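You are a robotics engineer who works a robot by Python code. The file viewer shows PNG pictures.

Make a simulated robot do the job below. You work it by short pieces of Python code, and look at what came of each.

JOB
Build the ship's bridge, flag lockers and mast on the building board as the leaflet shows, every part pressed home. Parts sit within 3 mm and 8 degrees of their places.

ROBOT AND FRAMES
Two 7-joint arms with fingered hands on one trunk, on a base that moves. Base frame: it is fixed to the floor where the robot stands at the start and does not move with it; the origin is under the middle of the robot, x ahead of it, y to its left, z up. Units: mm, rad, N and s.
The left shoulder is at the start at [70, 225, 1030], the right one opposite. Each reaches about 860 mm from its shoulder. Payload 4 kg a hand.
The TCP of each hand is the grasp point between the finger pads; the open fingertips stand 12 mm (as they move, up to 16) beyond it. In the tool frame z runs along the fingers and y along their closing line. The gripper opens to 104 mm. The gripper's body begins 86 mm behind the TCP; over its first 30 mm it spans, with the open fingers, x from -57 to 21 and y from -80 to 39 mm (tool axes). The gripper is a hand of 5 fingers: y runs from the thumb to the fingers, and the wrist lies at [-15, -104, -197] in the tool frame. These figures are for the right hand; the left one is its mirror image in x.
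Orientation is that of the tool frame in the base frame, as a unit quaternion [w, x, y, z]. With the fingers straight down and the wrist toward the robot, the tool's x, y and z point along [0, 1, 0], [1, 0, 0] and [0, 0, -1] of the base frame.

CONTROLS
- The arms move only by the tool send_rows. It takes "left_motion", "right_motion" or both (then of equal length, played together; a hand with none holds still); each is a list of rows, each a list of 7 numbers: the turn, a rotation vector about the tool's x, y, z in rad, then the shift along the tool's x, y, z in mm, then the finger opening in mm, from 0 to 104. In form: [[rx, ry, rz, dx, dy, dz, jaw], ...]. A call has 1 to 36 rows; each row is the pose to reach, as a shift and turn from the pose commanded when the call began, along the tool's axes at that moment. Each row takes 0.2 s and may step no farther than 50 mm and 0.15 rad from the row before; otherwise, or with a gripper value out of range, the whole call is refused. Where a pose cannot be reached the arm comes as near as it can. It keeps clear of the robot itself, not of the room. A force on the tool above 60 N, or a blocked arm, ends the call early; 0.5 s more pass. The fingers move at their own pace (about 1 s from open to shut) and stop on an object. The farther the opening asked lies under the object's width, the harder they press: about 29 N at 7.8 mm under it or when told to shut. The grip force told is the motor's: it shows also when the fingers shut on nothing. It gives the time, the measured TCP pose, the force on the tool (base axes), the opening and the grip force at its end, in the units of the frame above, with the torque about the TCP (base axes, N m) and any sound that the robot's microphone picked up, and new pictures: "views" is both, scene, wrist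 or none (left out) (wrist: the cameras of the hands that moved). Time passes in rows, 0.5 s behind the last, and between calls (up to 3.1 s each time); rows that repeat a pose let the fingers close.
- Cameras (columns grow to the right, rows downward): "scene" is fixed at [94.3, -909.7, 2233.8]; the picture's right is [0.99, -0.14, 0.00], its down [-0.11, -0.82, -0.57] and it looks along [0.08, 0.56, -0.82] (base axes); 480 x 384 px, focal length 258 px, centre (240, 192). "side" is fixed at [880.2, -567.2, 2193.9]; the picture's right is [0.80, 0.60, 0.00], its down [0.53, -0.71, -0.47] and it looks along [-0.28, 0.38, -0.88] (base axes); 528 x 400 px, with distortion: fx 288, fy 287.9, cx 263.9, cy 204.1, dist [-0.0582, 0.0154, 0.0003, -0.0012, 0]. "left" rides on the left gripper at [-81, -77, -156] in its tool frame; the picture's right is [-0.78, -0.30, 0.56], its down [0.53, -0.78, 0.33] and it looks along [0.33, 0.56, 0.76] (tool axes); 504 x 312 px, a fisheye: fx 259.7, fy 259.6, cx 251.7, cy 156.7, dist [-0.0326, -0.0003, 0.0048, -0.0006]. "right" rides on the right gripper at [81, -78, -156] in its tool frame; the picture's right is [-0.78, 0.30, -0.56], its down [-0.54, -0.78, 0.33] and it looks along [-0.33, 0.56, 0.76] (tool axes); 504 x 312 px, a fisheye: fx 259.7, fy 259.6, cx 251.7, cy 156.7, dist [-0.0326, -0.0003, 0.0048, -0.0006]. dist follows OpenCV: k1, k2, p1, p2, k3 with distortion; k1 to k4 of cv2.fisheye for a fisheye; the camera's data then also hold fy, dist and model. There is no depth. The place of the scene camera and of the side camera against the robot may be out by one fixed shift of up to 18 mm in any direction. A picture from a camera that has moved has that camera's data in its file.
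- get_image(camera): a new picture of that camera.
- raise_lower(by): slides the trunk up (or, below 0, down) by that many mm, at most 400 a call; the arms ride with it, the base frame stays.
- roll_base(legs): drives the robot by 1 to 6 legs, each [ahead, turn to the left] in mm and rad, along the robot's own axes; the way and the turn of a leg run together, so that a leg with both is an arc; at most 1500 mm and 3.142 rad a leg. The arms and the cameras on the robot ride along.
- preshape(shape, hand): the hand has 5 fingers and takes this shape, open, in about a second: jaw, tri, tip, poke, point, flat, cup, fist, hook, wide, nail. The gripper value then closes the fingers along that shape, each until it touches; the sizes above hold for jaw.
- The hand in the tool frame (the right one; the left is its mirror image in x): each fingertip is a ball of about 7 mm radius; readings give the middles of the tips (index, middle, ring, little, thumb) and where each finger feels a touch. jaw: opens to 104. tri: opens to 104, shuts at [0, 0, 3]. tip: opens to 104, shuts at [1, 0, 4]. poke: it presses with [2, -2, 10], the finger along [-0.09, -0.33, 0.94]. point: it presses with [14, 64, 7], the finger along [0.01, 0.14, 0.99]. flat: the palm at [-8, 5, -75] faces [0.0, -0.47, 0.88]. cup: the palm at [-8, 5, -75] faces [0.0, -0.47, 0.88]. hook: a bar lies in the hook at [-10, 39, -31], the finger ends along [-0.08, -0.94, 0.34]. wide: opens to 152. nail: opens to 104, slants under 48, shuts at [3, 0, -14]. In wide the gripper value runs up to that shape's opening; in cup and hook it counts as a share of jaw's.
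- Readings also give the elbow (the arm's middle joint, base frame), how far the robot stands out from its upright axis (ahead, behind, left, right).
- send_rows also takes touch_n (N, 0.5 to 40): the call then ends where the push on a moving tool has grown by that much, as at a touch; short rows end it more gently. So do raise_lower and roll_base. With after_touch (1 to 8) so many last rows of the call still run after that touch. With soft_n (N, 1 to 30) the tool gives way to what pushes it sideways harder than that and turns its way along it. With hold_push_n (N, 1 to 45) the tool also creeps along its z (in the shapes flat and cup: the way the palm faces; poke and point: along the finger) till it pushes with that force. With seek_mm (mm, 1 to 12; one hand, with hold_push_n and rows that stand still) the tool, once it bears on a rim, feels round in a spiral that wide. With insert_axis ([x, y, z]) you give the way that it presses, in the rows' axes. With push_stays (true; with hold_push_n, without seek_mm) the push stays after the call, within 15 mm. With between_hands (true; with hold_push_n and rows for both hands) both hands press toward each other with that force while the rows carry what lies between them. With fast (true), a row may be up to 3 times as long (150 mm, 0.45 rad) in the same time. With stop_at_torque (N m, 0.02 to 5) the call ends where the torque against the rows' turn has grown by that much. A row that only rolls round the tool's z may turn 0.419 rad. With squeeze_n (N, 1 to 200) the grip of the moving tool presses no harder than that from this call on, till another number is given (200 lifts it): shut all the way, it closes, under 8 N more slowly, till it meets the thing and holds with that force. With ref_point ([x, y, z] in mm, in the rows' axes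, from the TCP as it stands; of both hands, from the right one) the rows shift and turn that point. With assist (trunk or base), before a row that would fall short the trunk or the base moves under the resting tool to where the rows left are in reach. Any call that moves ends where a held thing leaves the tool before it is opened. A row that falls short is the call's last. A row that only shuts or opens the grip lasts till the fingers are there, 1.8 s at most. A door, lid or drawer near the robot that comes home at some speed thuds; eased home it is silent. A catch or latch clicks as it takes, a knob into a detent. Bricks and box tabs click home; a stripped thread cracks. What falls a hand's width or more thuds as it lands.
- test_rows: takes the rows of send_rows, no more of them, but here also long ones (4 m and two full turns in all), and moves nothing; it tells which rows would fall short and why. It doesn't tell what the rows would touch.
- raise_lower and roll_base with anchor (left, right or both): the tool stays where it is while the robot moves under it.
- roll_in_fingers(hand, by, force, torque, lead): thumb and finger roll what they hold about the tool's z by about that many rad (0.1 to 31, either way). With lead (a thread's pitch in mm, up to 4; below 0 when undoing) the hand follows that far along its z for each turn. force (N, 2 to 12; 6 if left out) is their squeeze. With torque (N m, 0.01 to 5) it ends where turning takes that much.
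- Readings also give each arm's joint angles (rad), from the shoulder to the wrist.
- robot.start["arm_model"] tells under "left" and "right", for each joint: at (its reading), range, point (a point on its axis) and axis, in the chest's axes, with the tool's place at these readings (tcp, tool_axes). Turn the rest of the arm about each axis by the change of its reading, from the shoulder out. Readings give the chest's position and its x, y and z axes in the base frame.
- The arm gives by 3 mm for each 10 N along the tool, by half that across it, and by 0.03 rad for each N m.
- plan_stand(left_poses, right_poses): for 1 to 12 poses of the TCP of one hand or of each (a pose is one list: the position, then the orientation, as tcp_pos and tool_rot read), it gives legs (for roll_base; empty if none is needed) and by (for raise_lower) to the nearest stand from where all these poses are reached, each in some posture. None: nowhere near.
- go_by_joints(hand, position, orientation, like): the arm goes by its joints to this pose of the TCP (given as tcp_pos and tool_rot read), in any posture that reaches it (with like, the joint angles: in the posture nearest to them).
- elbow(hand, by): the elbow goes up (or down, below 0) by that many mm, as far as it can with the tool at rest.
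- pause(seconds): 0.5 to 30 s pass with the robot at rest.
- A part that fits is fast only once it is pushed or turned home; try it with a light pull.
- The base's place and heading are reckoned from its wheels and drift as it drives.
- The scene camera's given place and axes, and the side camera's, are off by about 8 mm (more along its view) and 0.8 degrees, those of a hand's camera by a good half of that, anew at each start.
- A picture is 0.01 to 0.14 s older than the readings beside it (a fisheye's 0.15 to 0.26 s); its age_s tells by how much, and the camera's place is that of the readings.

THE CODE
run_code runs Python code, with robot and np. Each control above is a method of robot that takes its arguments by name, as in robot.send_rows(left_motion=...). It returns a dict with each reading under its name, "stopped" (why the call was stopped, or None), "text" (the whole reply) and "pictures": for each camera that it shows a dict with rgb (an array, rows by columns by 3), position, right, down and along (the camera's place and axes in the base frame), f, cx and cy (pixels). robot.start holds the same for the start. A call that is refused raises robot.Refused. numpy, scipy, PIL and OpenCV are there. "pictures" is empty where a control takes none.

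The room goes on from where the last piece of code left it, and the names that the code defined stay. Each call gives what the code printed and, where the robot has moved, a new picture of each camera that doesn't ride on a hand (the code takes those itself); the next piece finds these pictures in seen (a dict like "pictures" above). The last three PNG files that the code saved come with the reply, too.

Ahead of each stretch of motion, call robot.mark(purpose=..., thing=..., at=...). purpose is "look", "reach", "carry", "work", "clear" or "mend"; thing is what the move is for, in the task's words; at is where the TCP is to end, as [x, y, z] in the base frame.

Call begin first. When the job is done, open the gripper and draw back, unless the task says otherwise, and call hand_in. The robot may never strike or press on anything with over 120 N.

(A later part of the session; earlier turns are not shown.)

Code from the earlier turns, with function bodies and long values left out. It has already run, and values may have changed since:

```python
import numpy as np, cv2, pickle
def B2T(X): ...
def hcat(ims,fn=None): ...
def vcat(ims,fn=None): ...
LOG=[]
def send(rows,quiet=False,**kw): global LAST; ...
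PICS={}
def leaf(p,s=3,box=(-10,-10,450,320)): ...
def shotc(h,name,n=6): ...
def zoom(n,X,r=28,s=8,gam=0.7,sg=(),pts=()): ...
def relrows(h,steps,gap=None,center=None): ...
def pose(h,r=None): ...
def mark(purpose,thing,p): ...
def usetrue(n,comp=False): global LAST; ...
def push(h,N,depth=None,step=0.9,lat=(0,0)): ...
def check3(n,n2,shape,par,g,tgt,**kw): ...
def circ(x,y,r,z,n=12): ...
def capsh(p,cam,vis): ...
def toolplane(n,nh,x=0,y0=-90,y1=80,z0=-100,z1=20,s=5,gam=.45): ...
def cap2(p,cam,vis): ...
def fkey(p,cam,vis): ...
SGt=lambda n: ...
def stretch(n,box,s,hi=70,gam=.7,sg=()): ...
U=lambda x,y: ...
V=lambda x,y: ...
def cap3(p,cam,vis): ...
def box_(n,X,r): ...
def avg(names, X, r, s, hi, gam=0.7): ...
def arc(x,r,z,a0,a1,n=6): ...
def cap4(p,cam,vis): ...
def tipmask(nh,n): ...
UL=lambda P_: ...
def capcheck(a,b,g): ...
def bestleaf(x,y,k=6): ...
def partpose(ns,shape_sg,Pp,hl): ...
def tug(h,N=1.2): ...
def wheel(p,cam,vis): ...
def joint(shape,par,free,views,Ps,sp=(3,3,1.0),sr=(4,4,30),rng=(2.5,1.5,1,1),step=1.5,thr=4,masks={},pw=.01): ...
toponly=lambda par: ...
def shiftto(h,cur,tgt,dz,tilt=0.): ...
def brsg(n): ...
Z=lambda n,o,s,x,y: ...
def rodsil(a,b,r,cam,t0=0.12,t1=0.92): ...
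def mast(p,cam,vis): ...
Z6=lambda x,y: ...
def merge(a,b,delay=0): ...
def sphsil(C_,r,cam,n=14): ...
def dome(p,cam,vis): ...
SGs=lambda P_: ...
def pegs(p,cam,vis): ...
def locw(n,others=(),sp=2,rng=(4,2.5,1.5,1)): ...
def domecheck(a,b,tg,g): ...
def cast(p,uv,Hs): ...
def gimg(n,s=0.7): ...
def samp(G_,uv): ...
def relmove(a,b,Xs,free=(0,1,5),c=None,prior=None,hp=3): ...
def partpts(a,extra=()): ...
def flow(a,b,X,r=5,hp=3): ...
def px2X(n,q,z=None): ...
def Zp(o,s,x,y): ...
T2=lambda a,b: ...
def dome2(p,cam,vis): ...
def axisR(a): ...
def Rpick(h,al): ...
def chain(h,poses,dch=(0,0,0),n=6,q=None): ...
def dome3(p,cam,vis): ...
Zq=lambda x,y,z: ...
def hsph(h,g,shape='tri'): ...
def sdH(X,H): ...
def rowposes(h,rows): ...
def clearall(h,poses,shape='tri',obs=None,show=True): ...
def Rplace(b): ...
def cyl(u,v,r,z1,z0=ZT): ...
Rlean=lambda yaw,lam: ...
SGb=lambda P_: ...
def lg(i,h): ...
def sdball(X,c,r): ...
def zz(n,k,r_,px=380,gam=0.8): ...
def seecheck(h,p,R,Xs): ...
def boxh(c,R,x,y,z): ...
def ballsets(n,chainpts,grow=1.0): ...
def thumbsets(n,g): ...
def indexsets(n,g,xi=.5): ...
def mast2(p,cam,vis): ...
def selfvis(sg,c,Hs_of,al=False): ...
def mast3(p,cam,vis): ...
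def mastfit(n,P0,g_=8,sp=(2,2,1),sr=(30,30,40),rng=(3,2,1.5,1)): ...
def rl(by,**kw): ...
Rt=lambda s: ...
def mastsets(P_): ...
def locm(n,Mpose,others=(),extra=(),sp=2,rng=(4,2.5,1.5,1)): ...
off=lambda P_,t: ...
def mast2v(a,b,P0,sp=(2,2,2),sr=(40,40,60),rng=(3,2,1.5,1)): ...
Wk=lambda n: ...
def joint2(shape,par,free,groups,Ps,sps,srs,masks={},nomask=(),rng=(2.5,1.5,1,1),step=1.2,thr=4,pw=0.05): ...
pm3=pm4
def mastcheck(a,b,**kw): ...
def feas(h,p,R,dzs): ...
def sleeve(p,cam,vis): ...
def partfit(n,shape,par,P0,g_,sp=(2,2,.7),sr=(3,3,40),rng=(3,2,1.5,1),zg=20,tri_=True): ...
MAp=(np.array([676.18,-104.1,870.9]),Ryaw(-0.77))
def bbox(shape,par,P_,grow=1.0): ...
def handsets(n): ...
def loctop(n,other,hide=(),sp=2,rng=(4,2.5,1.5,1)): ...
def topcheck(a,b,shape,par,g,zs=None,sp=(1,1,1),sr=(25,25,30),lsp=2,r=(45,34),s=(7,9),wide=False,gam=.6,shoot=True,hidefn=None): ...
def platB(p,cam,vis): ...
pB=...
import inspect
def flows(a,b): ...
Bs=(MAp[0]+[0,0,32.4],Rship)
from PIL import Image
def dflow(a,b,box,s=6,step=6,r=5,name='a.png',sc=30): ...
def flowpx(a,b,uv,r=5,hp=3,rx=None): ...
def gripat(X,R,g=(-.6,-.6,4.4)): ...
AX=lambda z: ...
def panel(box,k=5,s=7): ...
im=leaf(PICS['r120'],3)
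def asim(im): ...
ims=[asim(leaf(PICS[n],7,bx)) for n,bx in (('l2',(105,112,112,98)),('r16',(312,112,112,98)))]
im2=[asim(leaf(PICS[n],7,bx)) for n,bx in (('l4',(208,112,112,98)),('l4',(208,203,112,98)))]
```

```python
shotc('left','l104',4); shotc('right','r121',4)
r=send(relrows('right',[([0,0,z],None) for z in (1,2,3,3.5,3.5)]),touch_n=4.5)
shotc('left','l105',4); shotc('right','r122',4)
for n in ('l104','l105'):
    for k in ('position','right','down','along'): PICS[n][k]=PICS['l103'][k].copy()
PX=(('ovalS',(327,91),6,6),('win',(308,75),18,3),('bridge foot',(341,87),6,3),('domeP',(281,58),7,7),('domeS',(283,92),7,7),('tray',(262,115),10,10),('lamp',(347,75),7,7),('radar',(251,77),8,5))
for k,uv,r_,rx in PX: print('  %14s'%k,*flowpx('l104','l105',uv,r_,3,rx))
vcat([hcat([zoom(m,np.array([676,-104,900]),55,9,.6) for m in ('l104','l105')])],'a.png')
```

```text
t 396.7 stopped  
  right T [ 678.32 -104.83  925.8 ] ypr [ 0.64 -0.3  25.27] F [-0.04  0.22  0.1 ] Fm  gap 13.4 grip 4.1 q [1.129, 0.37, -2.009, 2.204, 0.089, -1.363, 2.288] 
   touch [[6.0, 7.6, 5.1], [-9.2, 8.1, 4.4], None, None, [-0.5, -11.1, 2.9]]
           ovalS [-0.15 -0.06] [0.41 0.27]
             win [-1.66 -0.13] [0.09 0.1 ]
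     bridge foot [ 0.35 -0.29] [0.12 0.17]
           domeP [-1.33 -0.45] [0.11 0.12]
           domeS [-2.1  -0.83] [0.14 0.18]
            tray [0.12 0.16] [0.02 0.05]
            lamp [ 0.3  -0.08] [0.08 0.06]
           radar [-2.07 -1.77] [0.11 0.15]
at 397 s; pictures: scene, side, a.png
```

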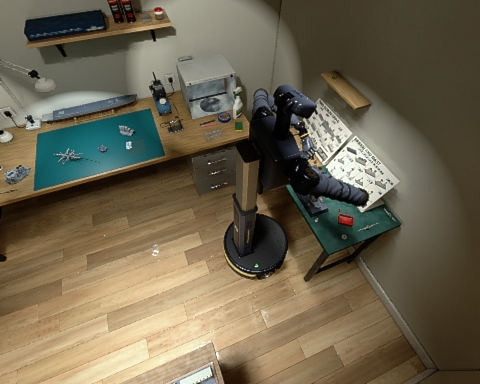

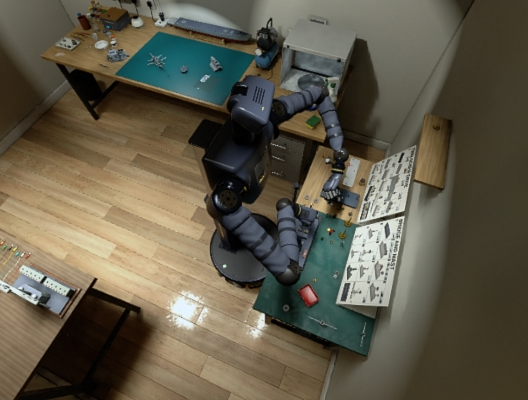

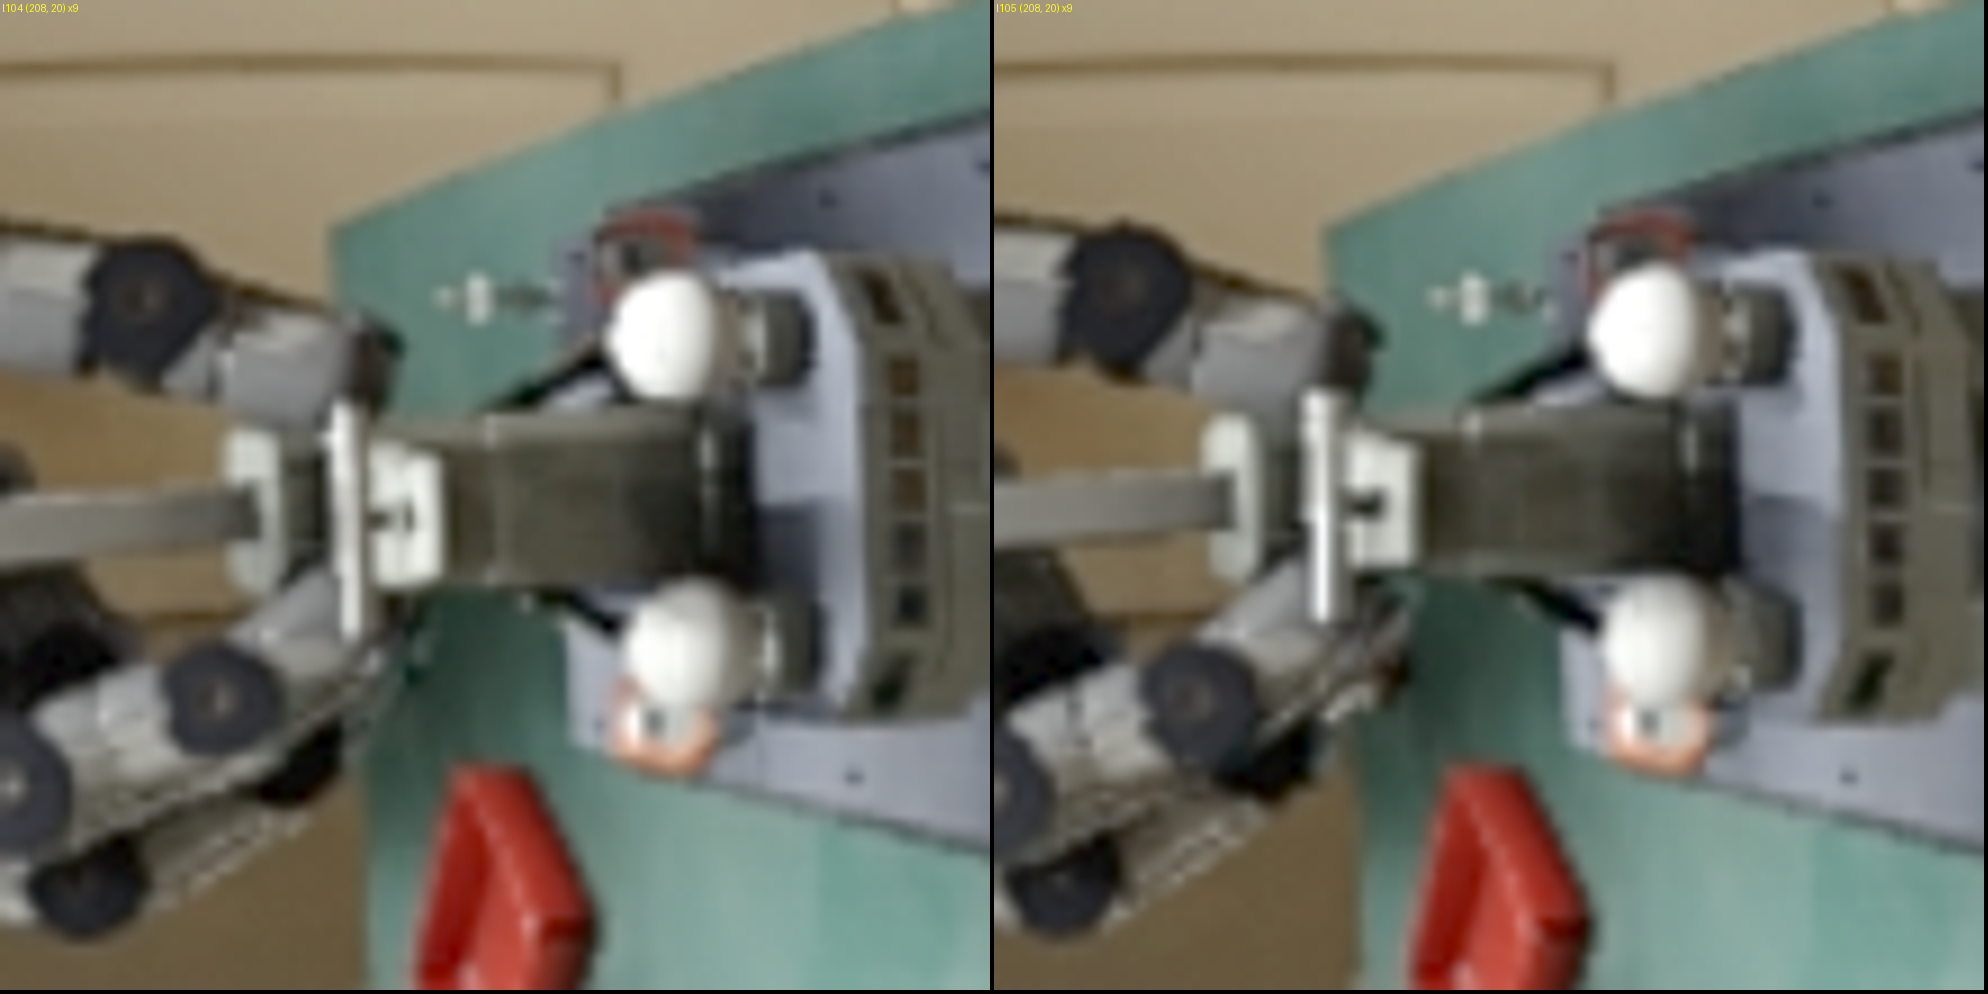

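```python
loctop('r121','l104',[bbox(platB,pB,Bs)]); loctop('r122','l105',[bbox(platB,pB,Bs)])
hcat([zoom(m,AX(925)+[0,8,0],42,8,.9) for m in ('r119','r121','r122')],'a.png')
def crop(n,box,s=14,gam=.6):
    a=np.clip(PICS[n]['rgb'],0,255).astype(np.uint8)[box[1]:box[3],box[0]:box[2]]
    return Image.fromarray((255*(a/255.)**gam).astype(np.uint8)).resize((a.shape[1]*s,a.shape[0]*s),Image.BICUBIC)
vcat([hcat([crop(n,(228,58,276,98)) for n in ns]) for ns in (('l101','l102'),('l104','l105'))],'b.png')
```

```text
loc r121 leaf 28 screws 3 edges 174 0.16 shift [-1.25 -1.46 -0.31] [-1.62 -0.44  0.7 ] tcp true [ 677.27 -104.72  921.45] read [ 677.47 -104.91  923.4 ] [ 678.43 -103.02  921.72]
loc r122 leaf 28 screws 4 edges 178 0.18 shift [-1.98 -2.21 -0.95] [-1.55 -0.76  0.1 ] tcp true [ 676.45 -104.82  923.53] read [ 678.32 -104.83  925.8 ] [ 678.29 -102.33  924.4 ]
at 397 s; pictures: b.png
```

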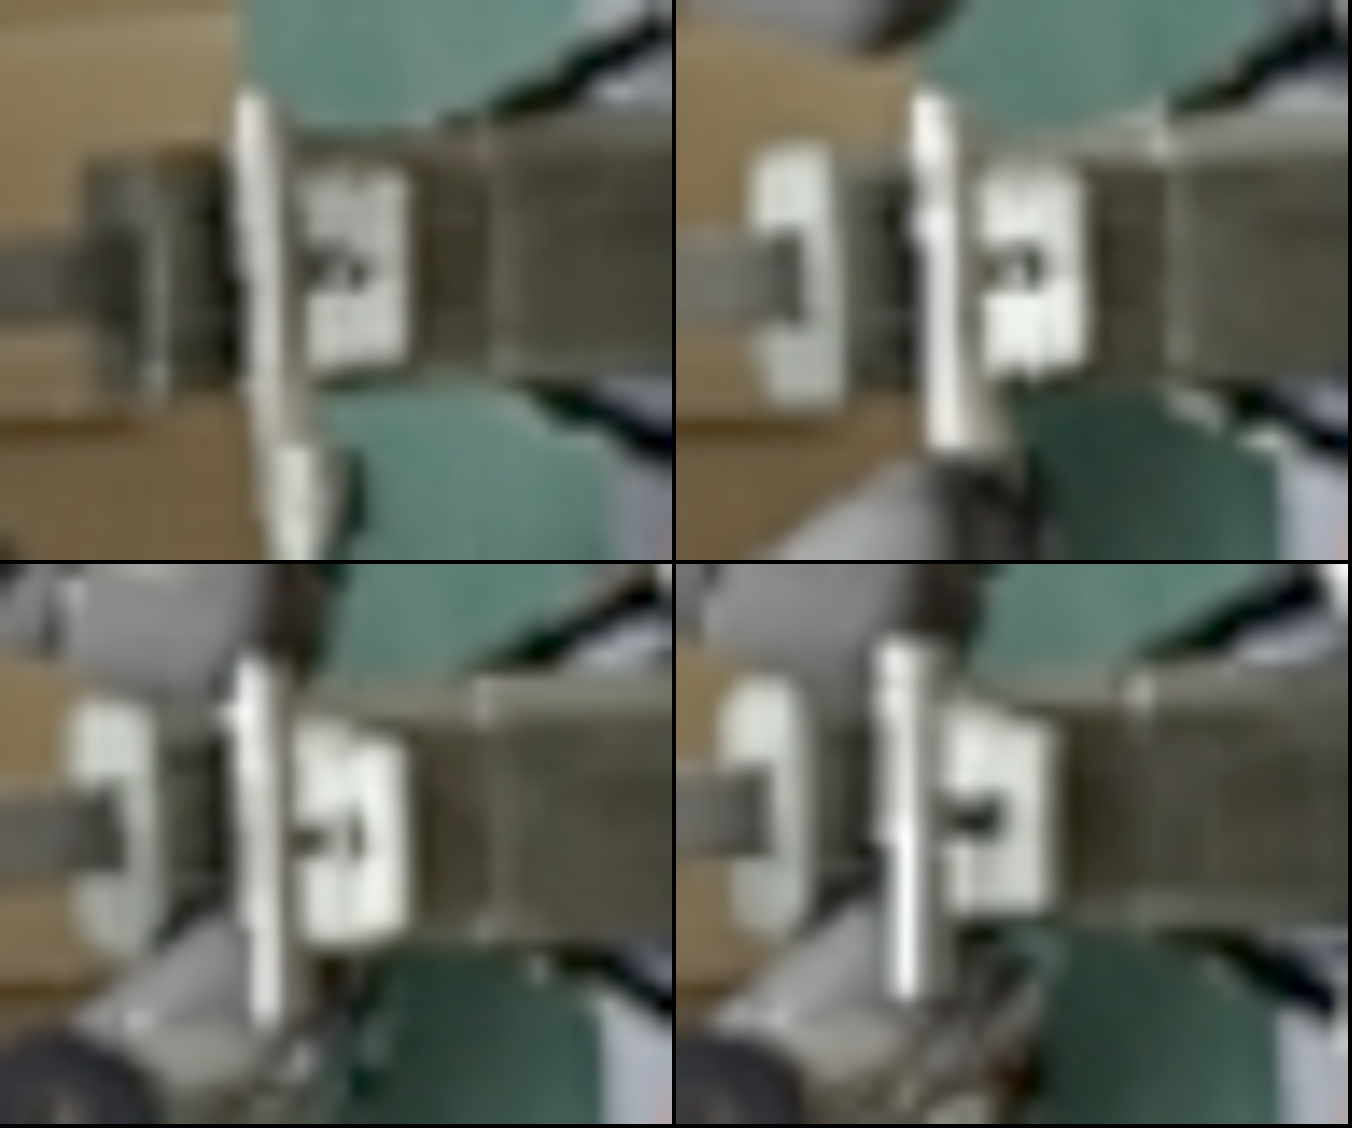

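```python
r=send(relrows('right',[([-x,0,0],None) for x in (.6,1.2,1.7,1.7)]))
shotc('left','l106',4); shotc('right','r123',4)
for k in ('position','right','down','along'): PICS['l106'][k]=PICS['l103'][k].copy()
for k,uv,r_,rx in PX: print('  %14s'%k,*flowpx('l104','l106',uv,r_,3,rx))
vcat([hcat([crop(n,(228,48,325,108),7) for n in ns]) for ns in (('l104','l105'),('l106','l102'))],'b.png')
```

```text
t 397.6 stopped  
  right T [ 675.  -106.   925.9] ypr [ 0.64 -0.3  25.27] F [ 0.06 -0.53 -0.1 ] Fm  gap 13.3 grip 3.9 q [1.127, 0.372, -2.011, 2.21, 0.086, -1.368, 2.29] 
   touch [[6.8, 8.4, 4.7], [-8.5, 8.0, 3.7], None, None, [-0.3, -10.8, 3.8]]
           ovalS [-0.46 -0.15] [0.27 0.19]
             win [-1.85  0.04] [0.11 0.12]
     bridge foot [ 0.23 -0.17] [0.11 0.16]
           domeP [-1.35 -0.45] [0.12 0.14]
           domeS [-2.48 -0.97] [0.16 0.18]
            tray [0.09 0.12] [0.02 0.05]
            lamp [ 0.13 -0.04] [0.06 0.05]
           radar [-0.56  3.15] [0.35 0.59]
at 398 s; pictures: scene, side, b.png
```

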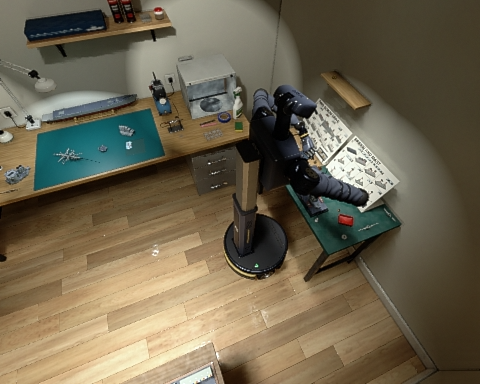

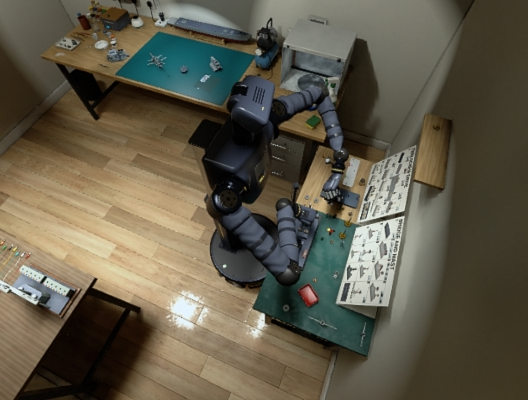

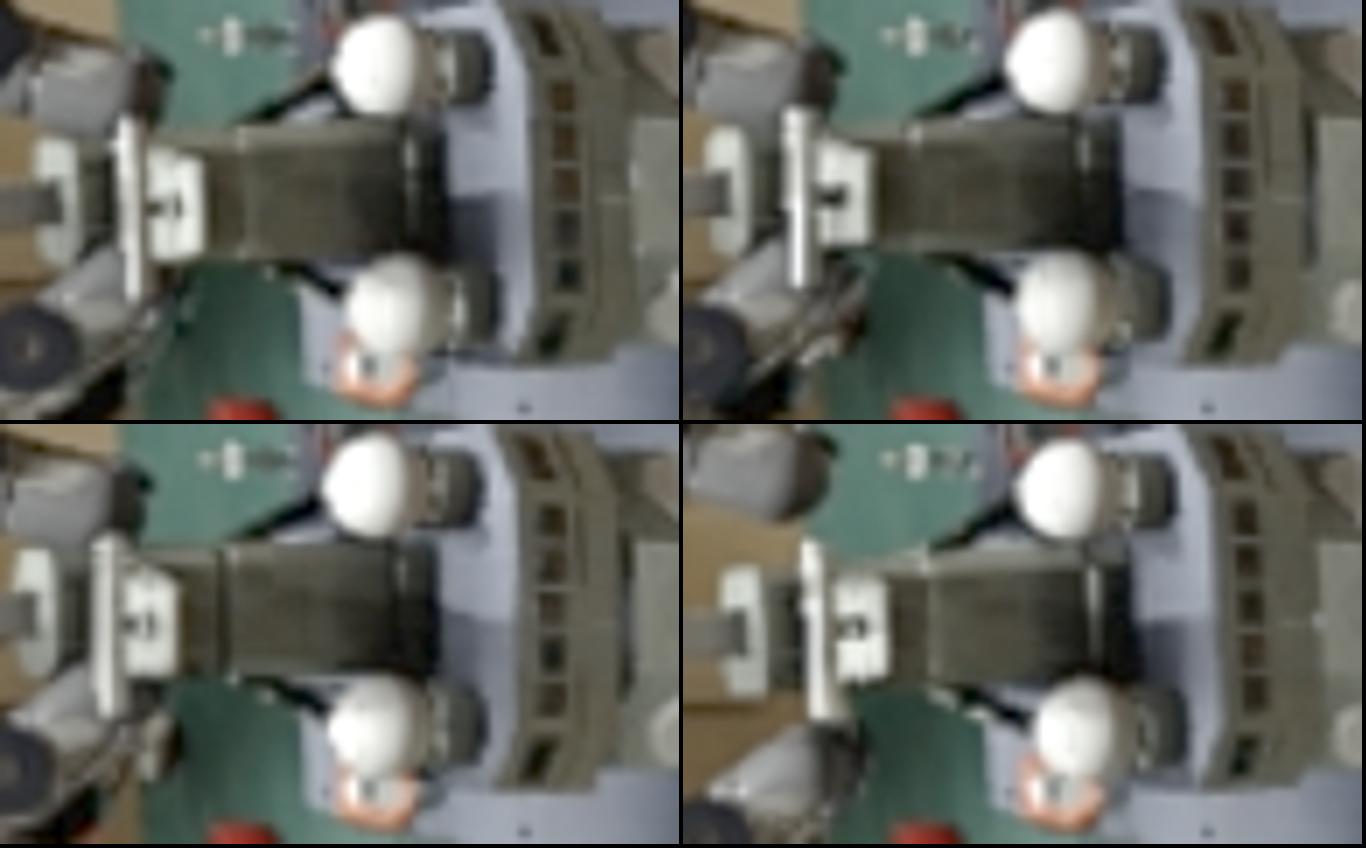

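```python
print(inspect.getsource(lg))
for i in range(123,158):
    t=LOG[i]; L=dict(l.split(': ',1) for l in t.split('\n') if ': ' in l)
    h='right' if i<149 else 'left'
    try:
        p=B2T(np.array(eval(L[h+'_tcp_pos'])))
    except Exception as e: p=L.get(h+'_tcp_pos')
    print(i,L.get('time'),np.round(p,1),L.get(h+'_contact_force'),L.get(h+'_finger_gap'),L.get(h+'_grip_force'),L.get('heard',''),[l[:18] for l in t.split('\n') if l.startswith('stopped')])
locm('r123',MAp,['l106'],extra=[bbox(platB,pB,Bs)]); locm('r122',MAp,['l105'],extra=[bbox(platB,pB,Bs)]); locm('r121',MAp,['l104'],extra=[bbox(platB,pB,Bs)])
```

```text
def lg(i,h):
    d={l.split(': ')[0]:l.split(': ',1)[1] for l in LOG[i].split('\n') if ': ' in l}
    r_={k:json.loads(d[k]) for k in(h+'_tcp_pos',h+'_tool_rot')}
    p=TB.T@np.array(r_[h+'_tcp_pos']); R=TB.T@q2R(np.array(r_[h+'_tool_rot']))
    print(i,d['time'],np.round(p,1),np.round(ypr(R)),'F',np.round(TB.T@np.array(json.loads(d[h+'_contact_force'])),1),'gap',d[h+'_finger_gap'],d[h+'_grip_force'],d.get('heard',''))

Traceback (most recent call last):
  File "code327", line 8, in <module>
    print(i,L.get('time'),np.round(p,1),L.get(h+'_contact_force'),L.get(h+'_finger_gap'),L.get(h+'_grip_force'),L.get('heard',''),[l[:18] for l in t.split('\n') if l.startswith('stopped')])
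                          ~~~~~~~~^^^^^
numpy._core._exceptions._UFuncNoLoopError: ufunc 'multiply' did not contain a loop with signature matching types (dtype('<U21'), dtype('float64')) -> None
at 398 s; pictures: none, as the robot has not moved
```

```python
for i in range(122,158): lg(i,'right' if i<149 else 'left')
for a,b in (('r121','l104'),('r122','l105'),('r123','l106')): locm(a,MAp,[b],extra=[bbox(platB,pB,Bs)])
```

```text
122 265.0 [694.3 -84.3 897.2] [ 3. -0.  0.] F [-0.3 -0.2 -0.2] gap 2.6 7.0 
123 266.1 [689.  -80.9 888.1] [3. 0. 0.] F [-0.  -0.1  0. ] gap 2.6 6.3 
124 268.7 [690.3 -82.8 881.8] [ 3. -0.  0.] F [ 1.7 -1.5  1.4] gap 1.4 10.5 
125 270.2 [690.3 -82.5 881.6] [3. 0. 0.] F [-0.6 -1.   1.3] gap 2.6 10.0 pop
126 272.1 [712.7 -82.2 909.7] [3. 0. 0.] F [-0.5  0.5  0.4] gap 22.4 0.1 
127 283.1 [755.5 -82.6 795.5] [87.  0. 15.] F [0.3 0.3 0.1] gap 24.6 0.1 
128 284.6 [763.5 -80.2 773.7] [87. -0. 15.] F [-0.8  0.1  4.1] gap 23.0 0.0 
129 286.7 [760.2 -82.6 772.9] [87. -0. 14.] F [ 0.4 -1.3  2. ] gap 9.6 7.1 
130 288.3 [765.1 -80.1 808.6] [87. -0. 15.] F [-1.1 -0.6  0.7] gap 7.9 6.9 
131 291.8 [651.4 -84.  897.4] [101.   2. -71.] F [ 0.  -0.6 -0.1] gap 7.9 6.7 
132 292.9 [653.  -83.6 890.9] [101.   2. -71.] F [-0.1 -0.3  0.4] gap 7.9 7.1 
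133 295.6 [651.5 -84.9 884.2] [101.   2. -71.] F [-0.3 -0.6  2. ] gap 7.8 7.0 snap
134 300.0 [829.8 -28.9 797.4] [ 50.   0. -30.] F [ 0.2 -0.1  0.3] gap 23.6 0.0 
135 301.6 [835.6 -27.6 777.4] [ 50.  -0. -30.] F [-0.6 -0.4 -0.8] gap 22.4 0.0 
136 303.4 [833.6 -27.6 777.1] [ 50.  -0. -30.] F [-0.7  1.  -0.2] gap 8.3 7.1 
137 305.9 [690.8 -83.8 899.7] [ 90.   0. -30.] F [-0.   0.3  0.4] gap 8.3 7.3 
138 307.0 [692.5 -80.9 892.8] [ 90.   0. -30.] F [-0.1  0.3  0.9] gap 5.2 7.0 
139 308.7 [692.6 -81.7 891.6] [ 90.   0. -30.] F [-0.7  0.4  1.4] gap 5.1 6.8 
140 309.7 [691.7 -84.3 890. ] [ 90.   0. -30.] F [0.3 0.2 0. ] gap 4.7 7.0 
141 313.0 [691.6 -83.5 887.6] [ 90.   0. -30.] F [-0.5 -0.4  0.7] gap 4.8 6.9 snap
142 317.8 [ 677.4 -101.4  918.6] [-1. -0. -7.] F [-0.9  1.   0.7] gap 66.4 0.1 
143 320.2 [ 676.1 -100.1  858.2] [-1.  0. -7.] F [ 0.1  0.6 -0.6] gap 68.1 0.0 
144 321.8 [ 675.2 -101.7  843.6] [-1.  0. -7.] F [-0.3  0.1  0.5] gap 70.8 0.0 
145 323.6 [ 675.7 -101.5  843.5] [-1.  0. -7.] F [ 1.3  0.2 -0.4] gap 47.7 9.9 
146 325.2 [ 675.3 -100.4  847.2] [-1.  0. -7.] F [ 2.7 -0.  -2.3] gap 47.1 9.8 
147 328.4 [ 675.8 -100.4  843.1] [-1.  0. -7.] F [1.6 2.3 1.8] gap 46.7 9.7 snap
148 334.3 [ 805.8 -195.9  818.8] [120.   0. -35.] F [-0.1 -0.2 -0.1] gap 35.9 0.1 
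149 338.9 [645.2 190.9 821.3] [178.   0. -25.] F [-0.4  0.3  0.5] gap 28.2 0.1 
150 340.0 [643.8 192.1 809.6] [178.  -0. -25.] F [-0.1 -0.9  0.9] gap 25.0 0.0 
151 342.6 [645.1 194.4 809.5] [178.  -0. -25.] F [-0.3  0.1  0.5] gap 2.8 6.7 
152 344.1 [645.3 193.2 890.2] [178.  -0. -25.] F [-0.1  0.3 -0.3] gap 3.4 6.5 
153 349.6 [ 677.6 -105.   936.9] [  3.  -0. -25.] F [ 0.3 -0.2  0.8] gap 3.4 7.2 
154 350.7 [ 678.7 -104.1  929.4] [  2.  -3. -25.] F [ 0.4 -0.1  0.1] gap 2.6 7.6 
155 353.5 [ 676.6 -104.4  920.7] [  3.  -4. -25.] F [ 0.9 -0.1  1.7] gap 2.5 7.0 snap
156 363.8 [774.2 -12.  989.5] [-126.   -0.   46.] F [-0.1 -0.6 -0.6] gap 28.7 0.1 
157 365.7 [772.8 -10.8 880.4] [-126.   -0.   46.] F [ 0.1  0.4 -0.5] gap 28.7 0.1 
loc r121 leaf 28 screws 3 edges 172 0.17 shift [-1.23 -1.49 -0.28] [-1.54 -0.4   0.71] tcp true [ 677.28 -104.74  921.48] read [ 677.47 -104.91  923.4 ] [ 678.43 -103.02  921.72]
loc r122 leaf 28 screws 4 edges 176 0.18 shift [-2.03 -2.25 -0.99] [-1.42 -0.94  0.15] tcp true [ 676.43 -104.83  923.49] read [ 678.32 -104.83  925.8 ] [ 678.29 -102.33  924.4 ]
loc r123 leaf 28 screws 4 edges 164 0.16 shift [-0.22 -0.21 -0.44] [-0.03 -1.2   0.94] tcp true [ 675.93 -105.59  925.17] read [ 675.  -106.   925.9] [ 675.93 -105.46  925.5 ]
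at 398 s; pictures: none, as the robot has not moved
```

```python
vcat([hcat([crop(n,(200,170,280,240),9,1.3) for n in ns]) for ns in (('r119','r120'),('r121','r123'))],'a.png')
print(pm3)
```

```text
[ 32.42  20.38  20.14   2.95  22.57  23.23   3.8    8.89   7.1  141.   147.16   0.89  -5.68   7.4   30.   -18.82  21.34   2.57]
at 398 s; pictures: a.png
```

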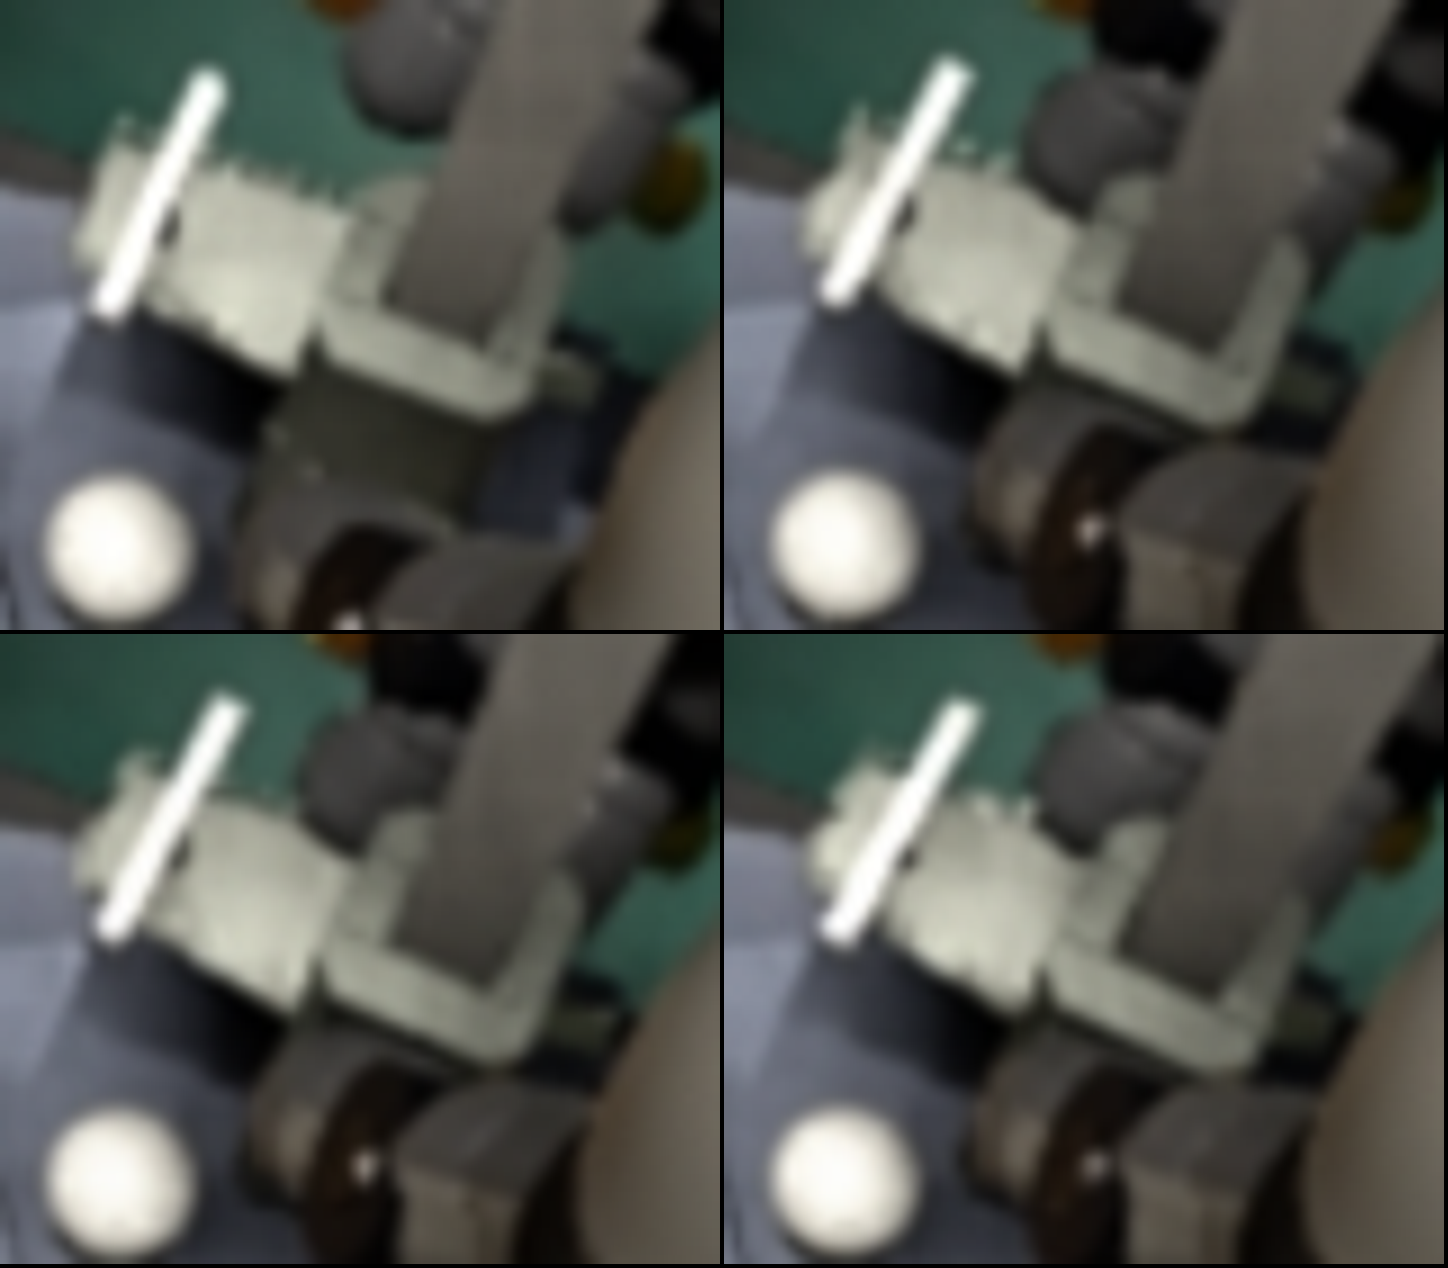

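```python
usetrue('r123')
mark('mend','larger radar platform',pose('right')[0]+[1.5,.6,1.5])
st=[(np.array([1.6,.7,1.2])*t,np.radians([0,0,4.5])*t) for t in (.33,.66,1,1)]
r=send(relrows('right',st,center=np.array([674.6,-104.4,922.])))
shotc('left','l107',4); shotc('right','r124',4)
for k in ('position','right','down','along'): PICS['l107'][k]=PICS['l103'][k].copy()
locm('r124',MAp,['l107'],extra=[bbox(platB,pB,Bs)])
for k,uv,r_,rx in PX: print('  %14s'%k,*flowpx('l104','l107',uv,r_,3,rx))
vcat([hcat([crop(n,(224,48,325,108),7) for n in ('l104','l107')]),hcat([crop(n,(200,170,280,240),9,1.3) for n in ('r119','r124')])],'a.png')
```

```text
true r123 [ 675.93 -105.59  925.17] [ 0.63 -0.44 25.3 ]
t 398.9 stopped  
  right T [ 675.67 -105.04  927.3 ] ypr [ 5.19 -0.23 24.78] F [ 0.66 -1.01  0.7 ] Fm  gap 14.0 grip 4.5 q [1.161, 0.391, -2.019, 2.206, 0.106, -1.281, 2.232] 
   touch [[5.6, 7.6, 5.0], [-9.0, 8.3, 4.0], None, None, [-0.4, -10.9, 2.7]]
loc r124 leaf 29 screws 3 edges 164 0.16 shift [ 0.19 -1.96 -0.6 ] [-1.04 -1.71  2.48] tcp true [ 676.62 -104.87  925.55] read [ 675.67 -105.04  927.3 ] [ 676.12 -102.91  926.02]
           ovalS [-0.43 -0.15] [0.25 0.18]
             win [-1.46  0.03] [0.06 0.07]
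     bridge foot [ 0.18 -0.08] [0.1  0.13]
           domeP [-1.46 -0.15] [0.12 0.13]
           domeS [-1.81 -0.6 ] [0.13 0.17]
            tray [0.14 0.13] [0.03 0.05]
            lamp [ 0.2  -0.02] [0.07 0.05]
           radar [-0.36  1.51] [0.39 0.57]
at 399 s; pictures: scene, side, a.png
```

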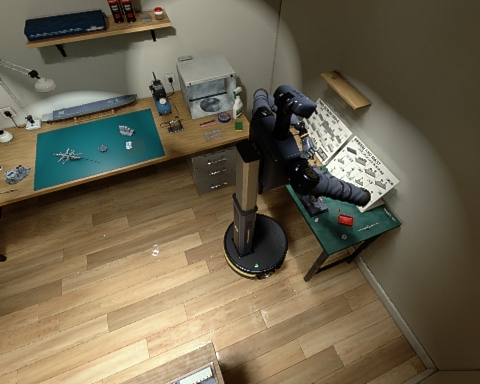

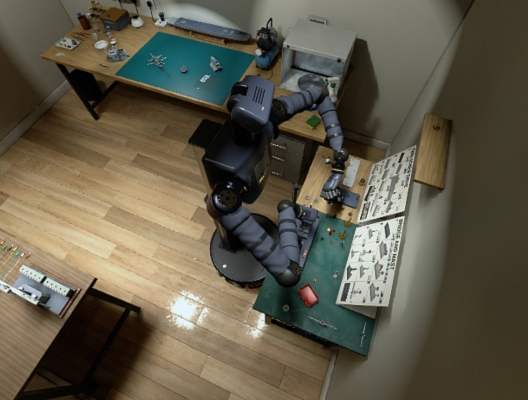

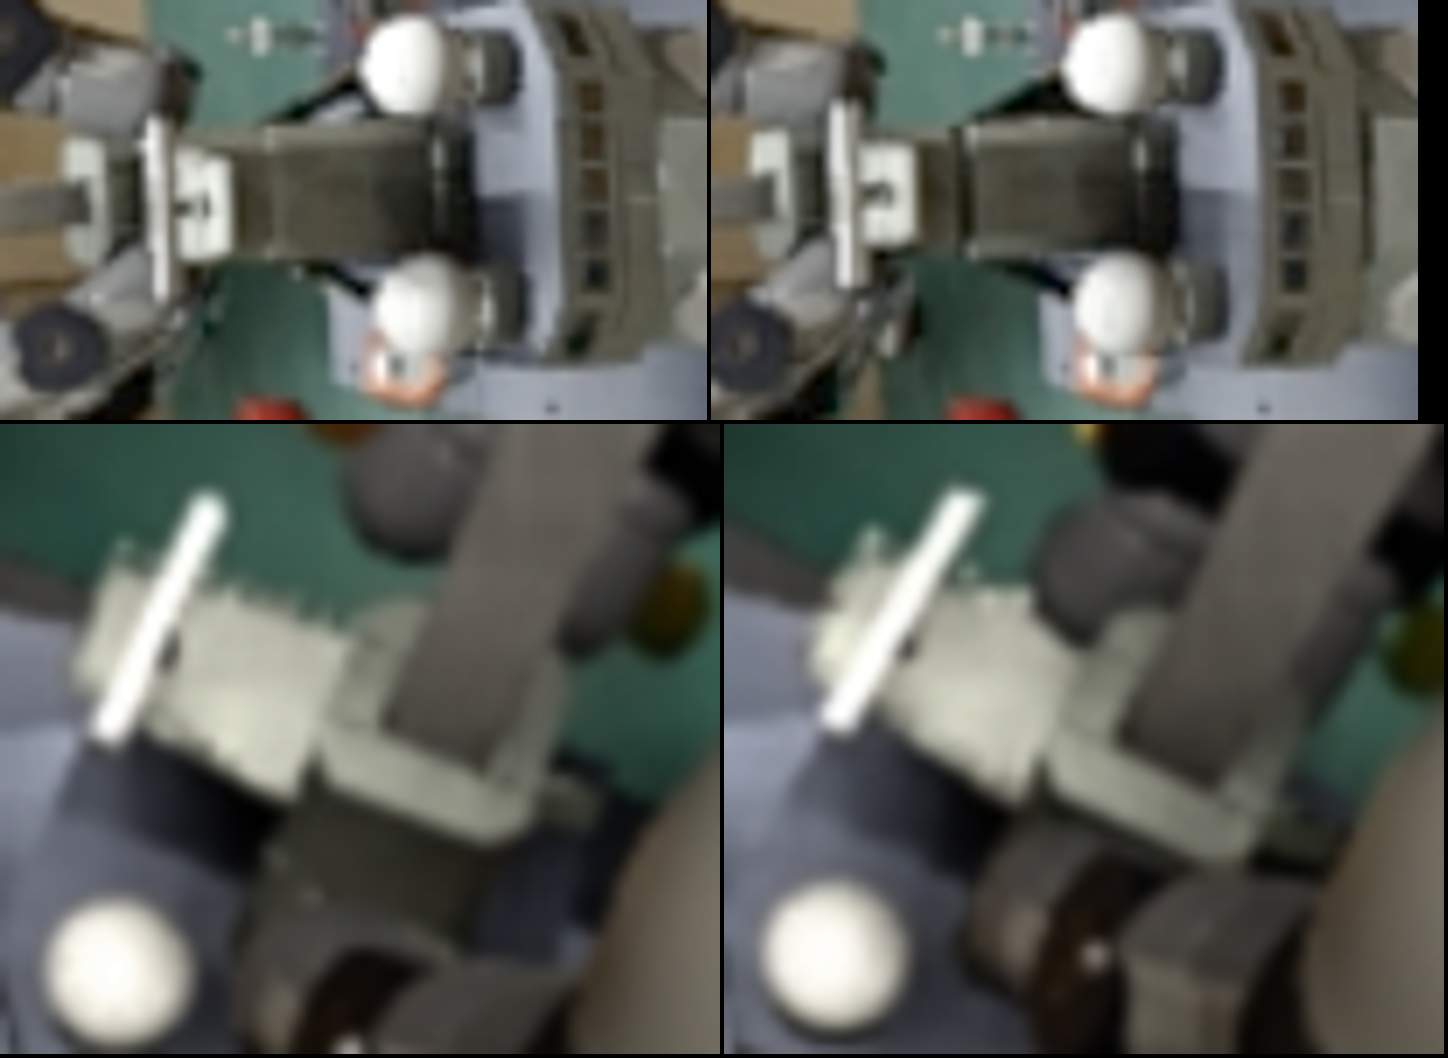

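```python
usetrue('r124')
mark('work','larger radar platform',pose('right')[0]+[.7,0,-4])
r=push('right',5.5,depth=12,step=.7,lat=(0.7,0.2))
shotc('left','l108',4); shotc('right','r125',4)
for k in ('position','right','down','along'): PICS['l108'][k]=PICS['l103'][k].copy()
locm('r125',MAp,['l108'],extra=[bbox(platB,pB,Bs)])
for k,uv,r_,rx in PX: print('  %14s'%k,*flowpx('l104','l108',uv,r_,3,rx))
vcat([hcat([crop(n,(224,48,325,108),7) for n in ('l104','l108')]),hcat([crop(n,(200,170,280,240),9,1.3) for n in ('r119','r125')])],'a.png')
```

```text
true r124 [ 676.62 -104.87  925.55] [ 5.26 -0.35 24.81]
t 402.1 stopped stopped in row 14 (right hand): the force on the tool changed by as much as was asked; the 
  right T [ 677.09 -105.53  923.8 ] ypr [ 5.32 -0.38 24.99] F [1.24 1.12 1.4 ] Fm  gap 14.3 grip 6.1 q [1.148, 0.396, -2.019, 2.196, 0.087, -1.271, 2.229] 
   touch [[4.8, 8.7, 4.6], [-7.9, 7.7, 4.0], None, None, [0.0, -10.1, 2.8]]
moved [ 0.48 -0.67 -1.75]
loc r125 leaf 29 screws 3 edges 167 0.16 shift [-1.15 -1.19 -1.93] [-0.19 -2.18 -0.  ] tcp true [ 677.55 -104.73  921.12] read [ 677.09 -105.53  923.8 ] [ 678.31 -103.51  922.89]
           ovalS [-0.08 -0.05] [0.04 0.03]
             win [-0.3  -0.16] [0.07 0.08]
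     bridge foot [-0.09  0.1 ] [0.04 0.05]
           domeP [-0.26  0.27] [0.08 0.09]
           domeS [-0.16  0.04] [0.05 0.06]
            tray [0.05 0.07] [0.02 0.03]
            lamp [-0.11  0.01] [0.04 0.04]
           radar [-0.4 -1.4] [0.08 0.1 ]
at 402 s; pictures: scene, side, a.png
```

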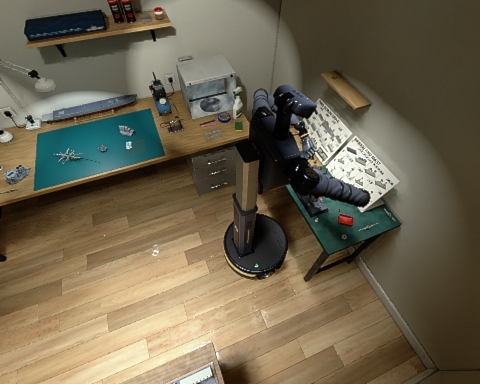

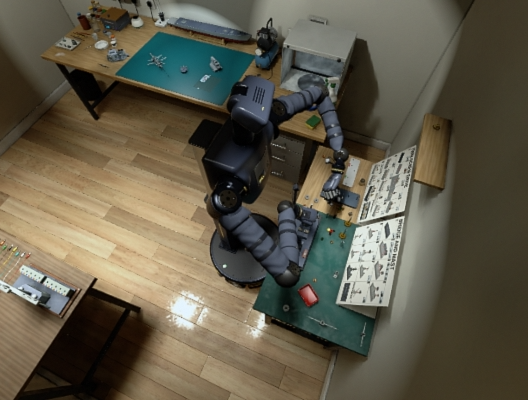

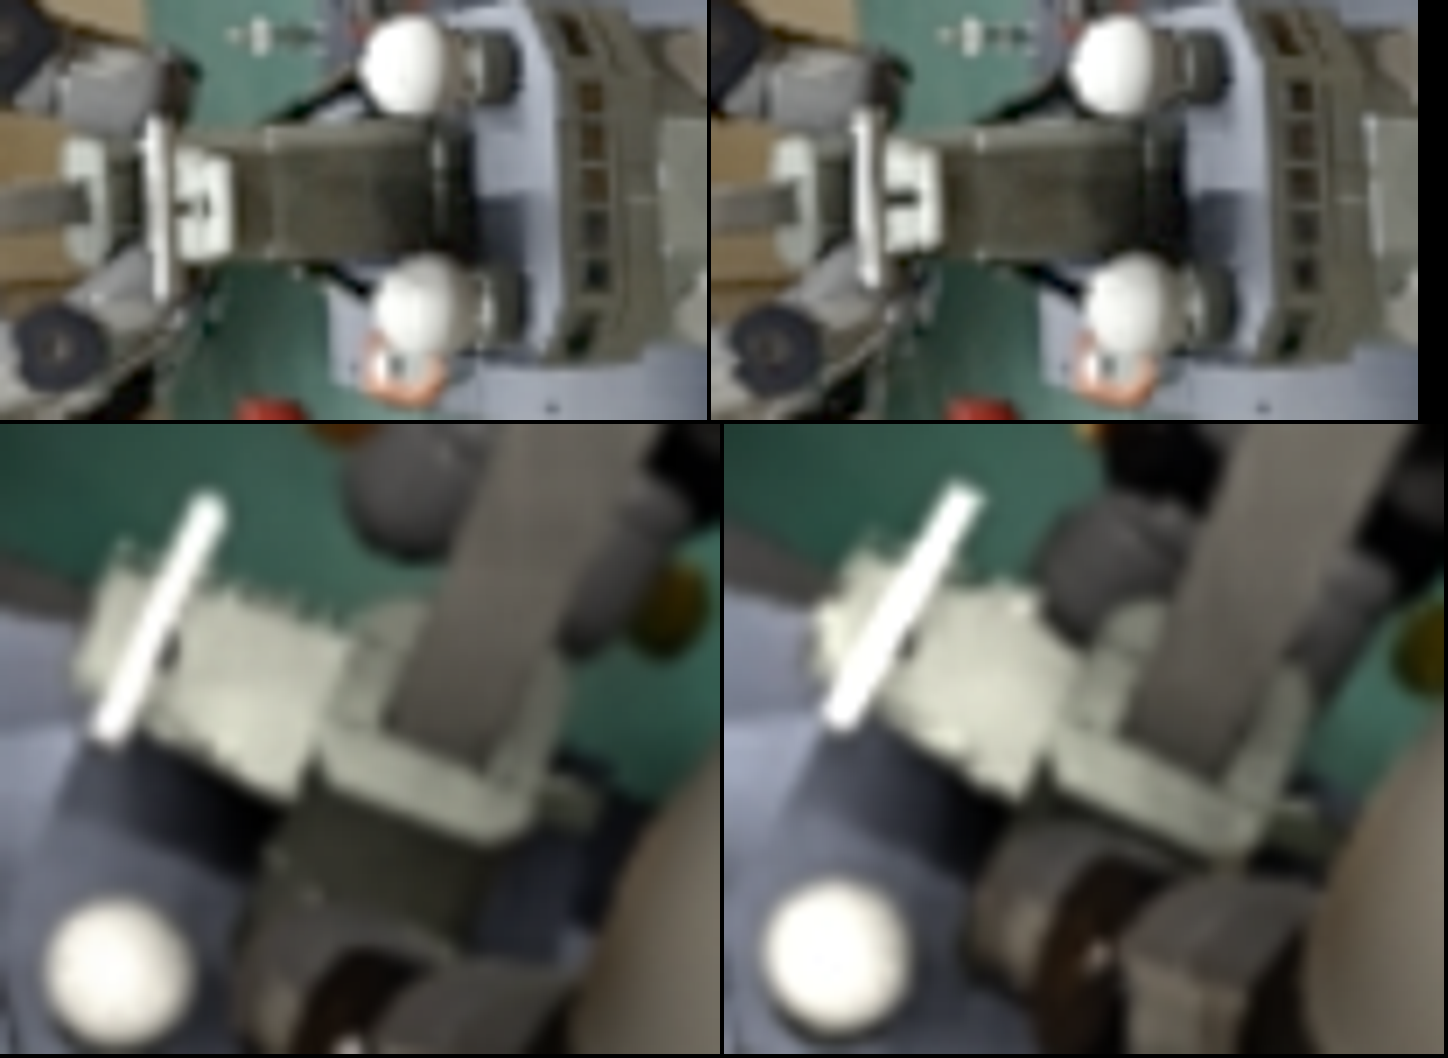

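```python
usetrue('r125')
zs=np.r_[0,np.arange(.8,12.1,.8)]
rows=relrows('right',[([.4+.03*z,.4+.1*z,-z],None) for z in zs])
r=send(rows,touch_n=12,squeeze_n=12)
shotc('left','l109',4); shotc('right','r126',4)
for k in ('position','right','down','along'): PICS['l109'][k]=PICS['l103'][k].copy()
locm('r126',MAp,['l109'],extra=[bbox(platB,pB,Bs)])
for k,uv,r_,rx in PX: print('  %14s'%k,*flowpx('l108','l109',uv,r_,3,rx))
vcat([hcat([crop(n,(224,48,325,108),7) for n in ('l108','l109')]),hcat([crop(n,(200,170,280,240),9,1.3) for n in ('r125','r126')])],'a.png')
```

```text
true r125 [ 677.55 -104.73  921.12] [ 5.29 -0.6  25.01]
t 404.7 stopped stopped in row 11 (right hand): the force on the tool changed by as much as was asked; the HEARD pop
  right T [ 677.27 -102.58  921.8 ] ypr [ 5.2  -0.28 25.53] F [0.97 0.15 3.2 ] Fm  gap 13.5 grip 12.0 q [1.14, 0.4, -2.012, 2.19, 0.086, -1.26, 2.225] 
   touch [[6.5, 8.0, 4.9], [-7.7, 8.6, 3.4], None, None, [-0.2, -10.5, 3.5]]
loc r126 leaf 28 screws 3 edges 170 0.17 shift [ 0.37 -0.27 -0.67] [ 0.64 -1.7   1.6 ] tcp true [ 678.18 -103.51  920.35] read [ 677.27 -102.58  921.8 ] [ 677.5  -103.49  920.89]
           ovalS [ 0.14 -0.17] [0.39 0.26]
             win [0.58 0.12] [0.08 0.09]
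     bridge foot [ 0.31 -0.24] [0.11 0.15]
           domeP [0.42 0.1 ] [0.05 0.05]
           domeS [0.42 0.12] [0.05 0.05]
            tray [-0.    0.01] [0.01 0.02]
            lamp [ 0.08 -0.07] [0.06 0.05]
           radar [0.75 0.38] [0.1  0.13]
at 405 s; pictures: scene, side, a.png
```

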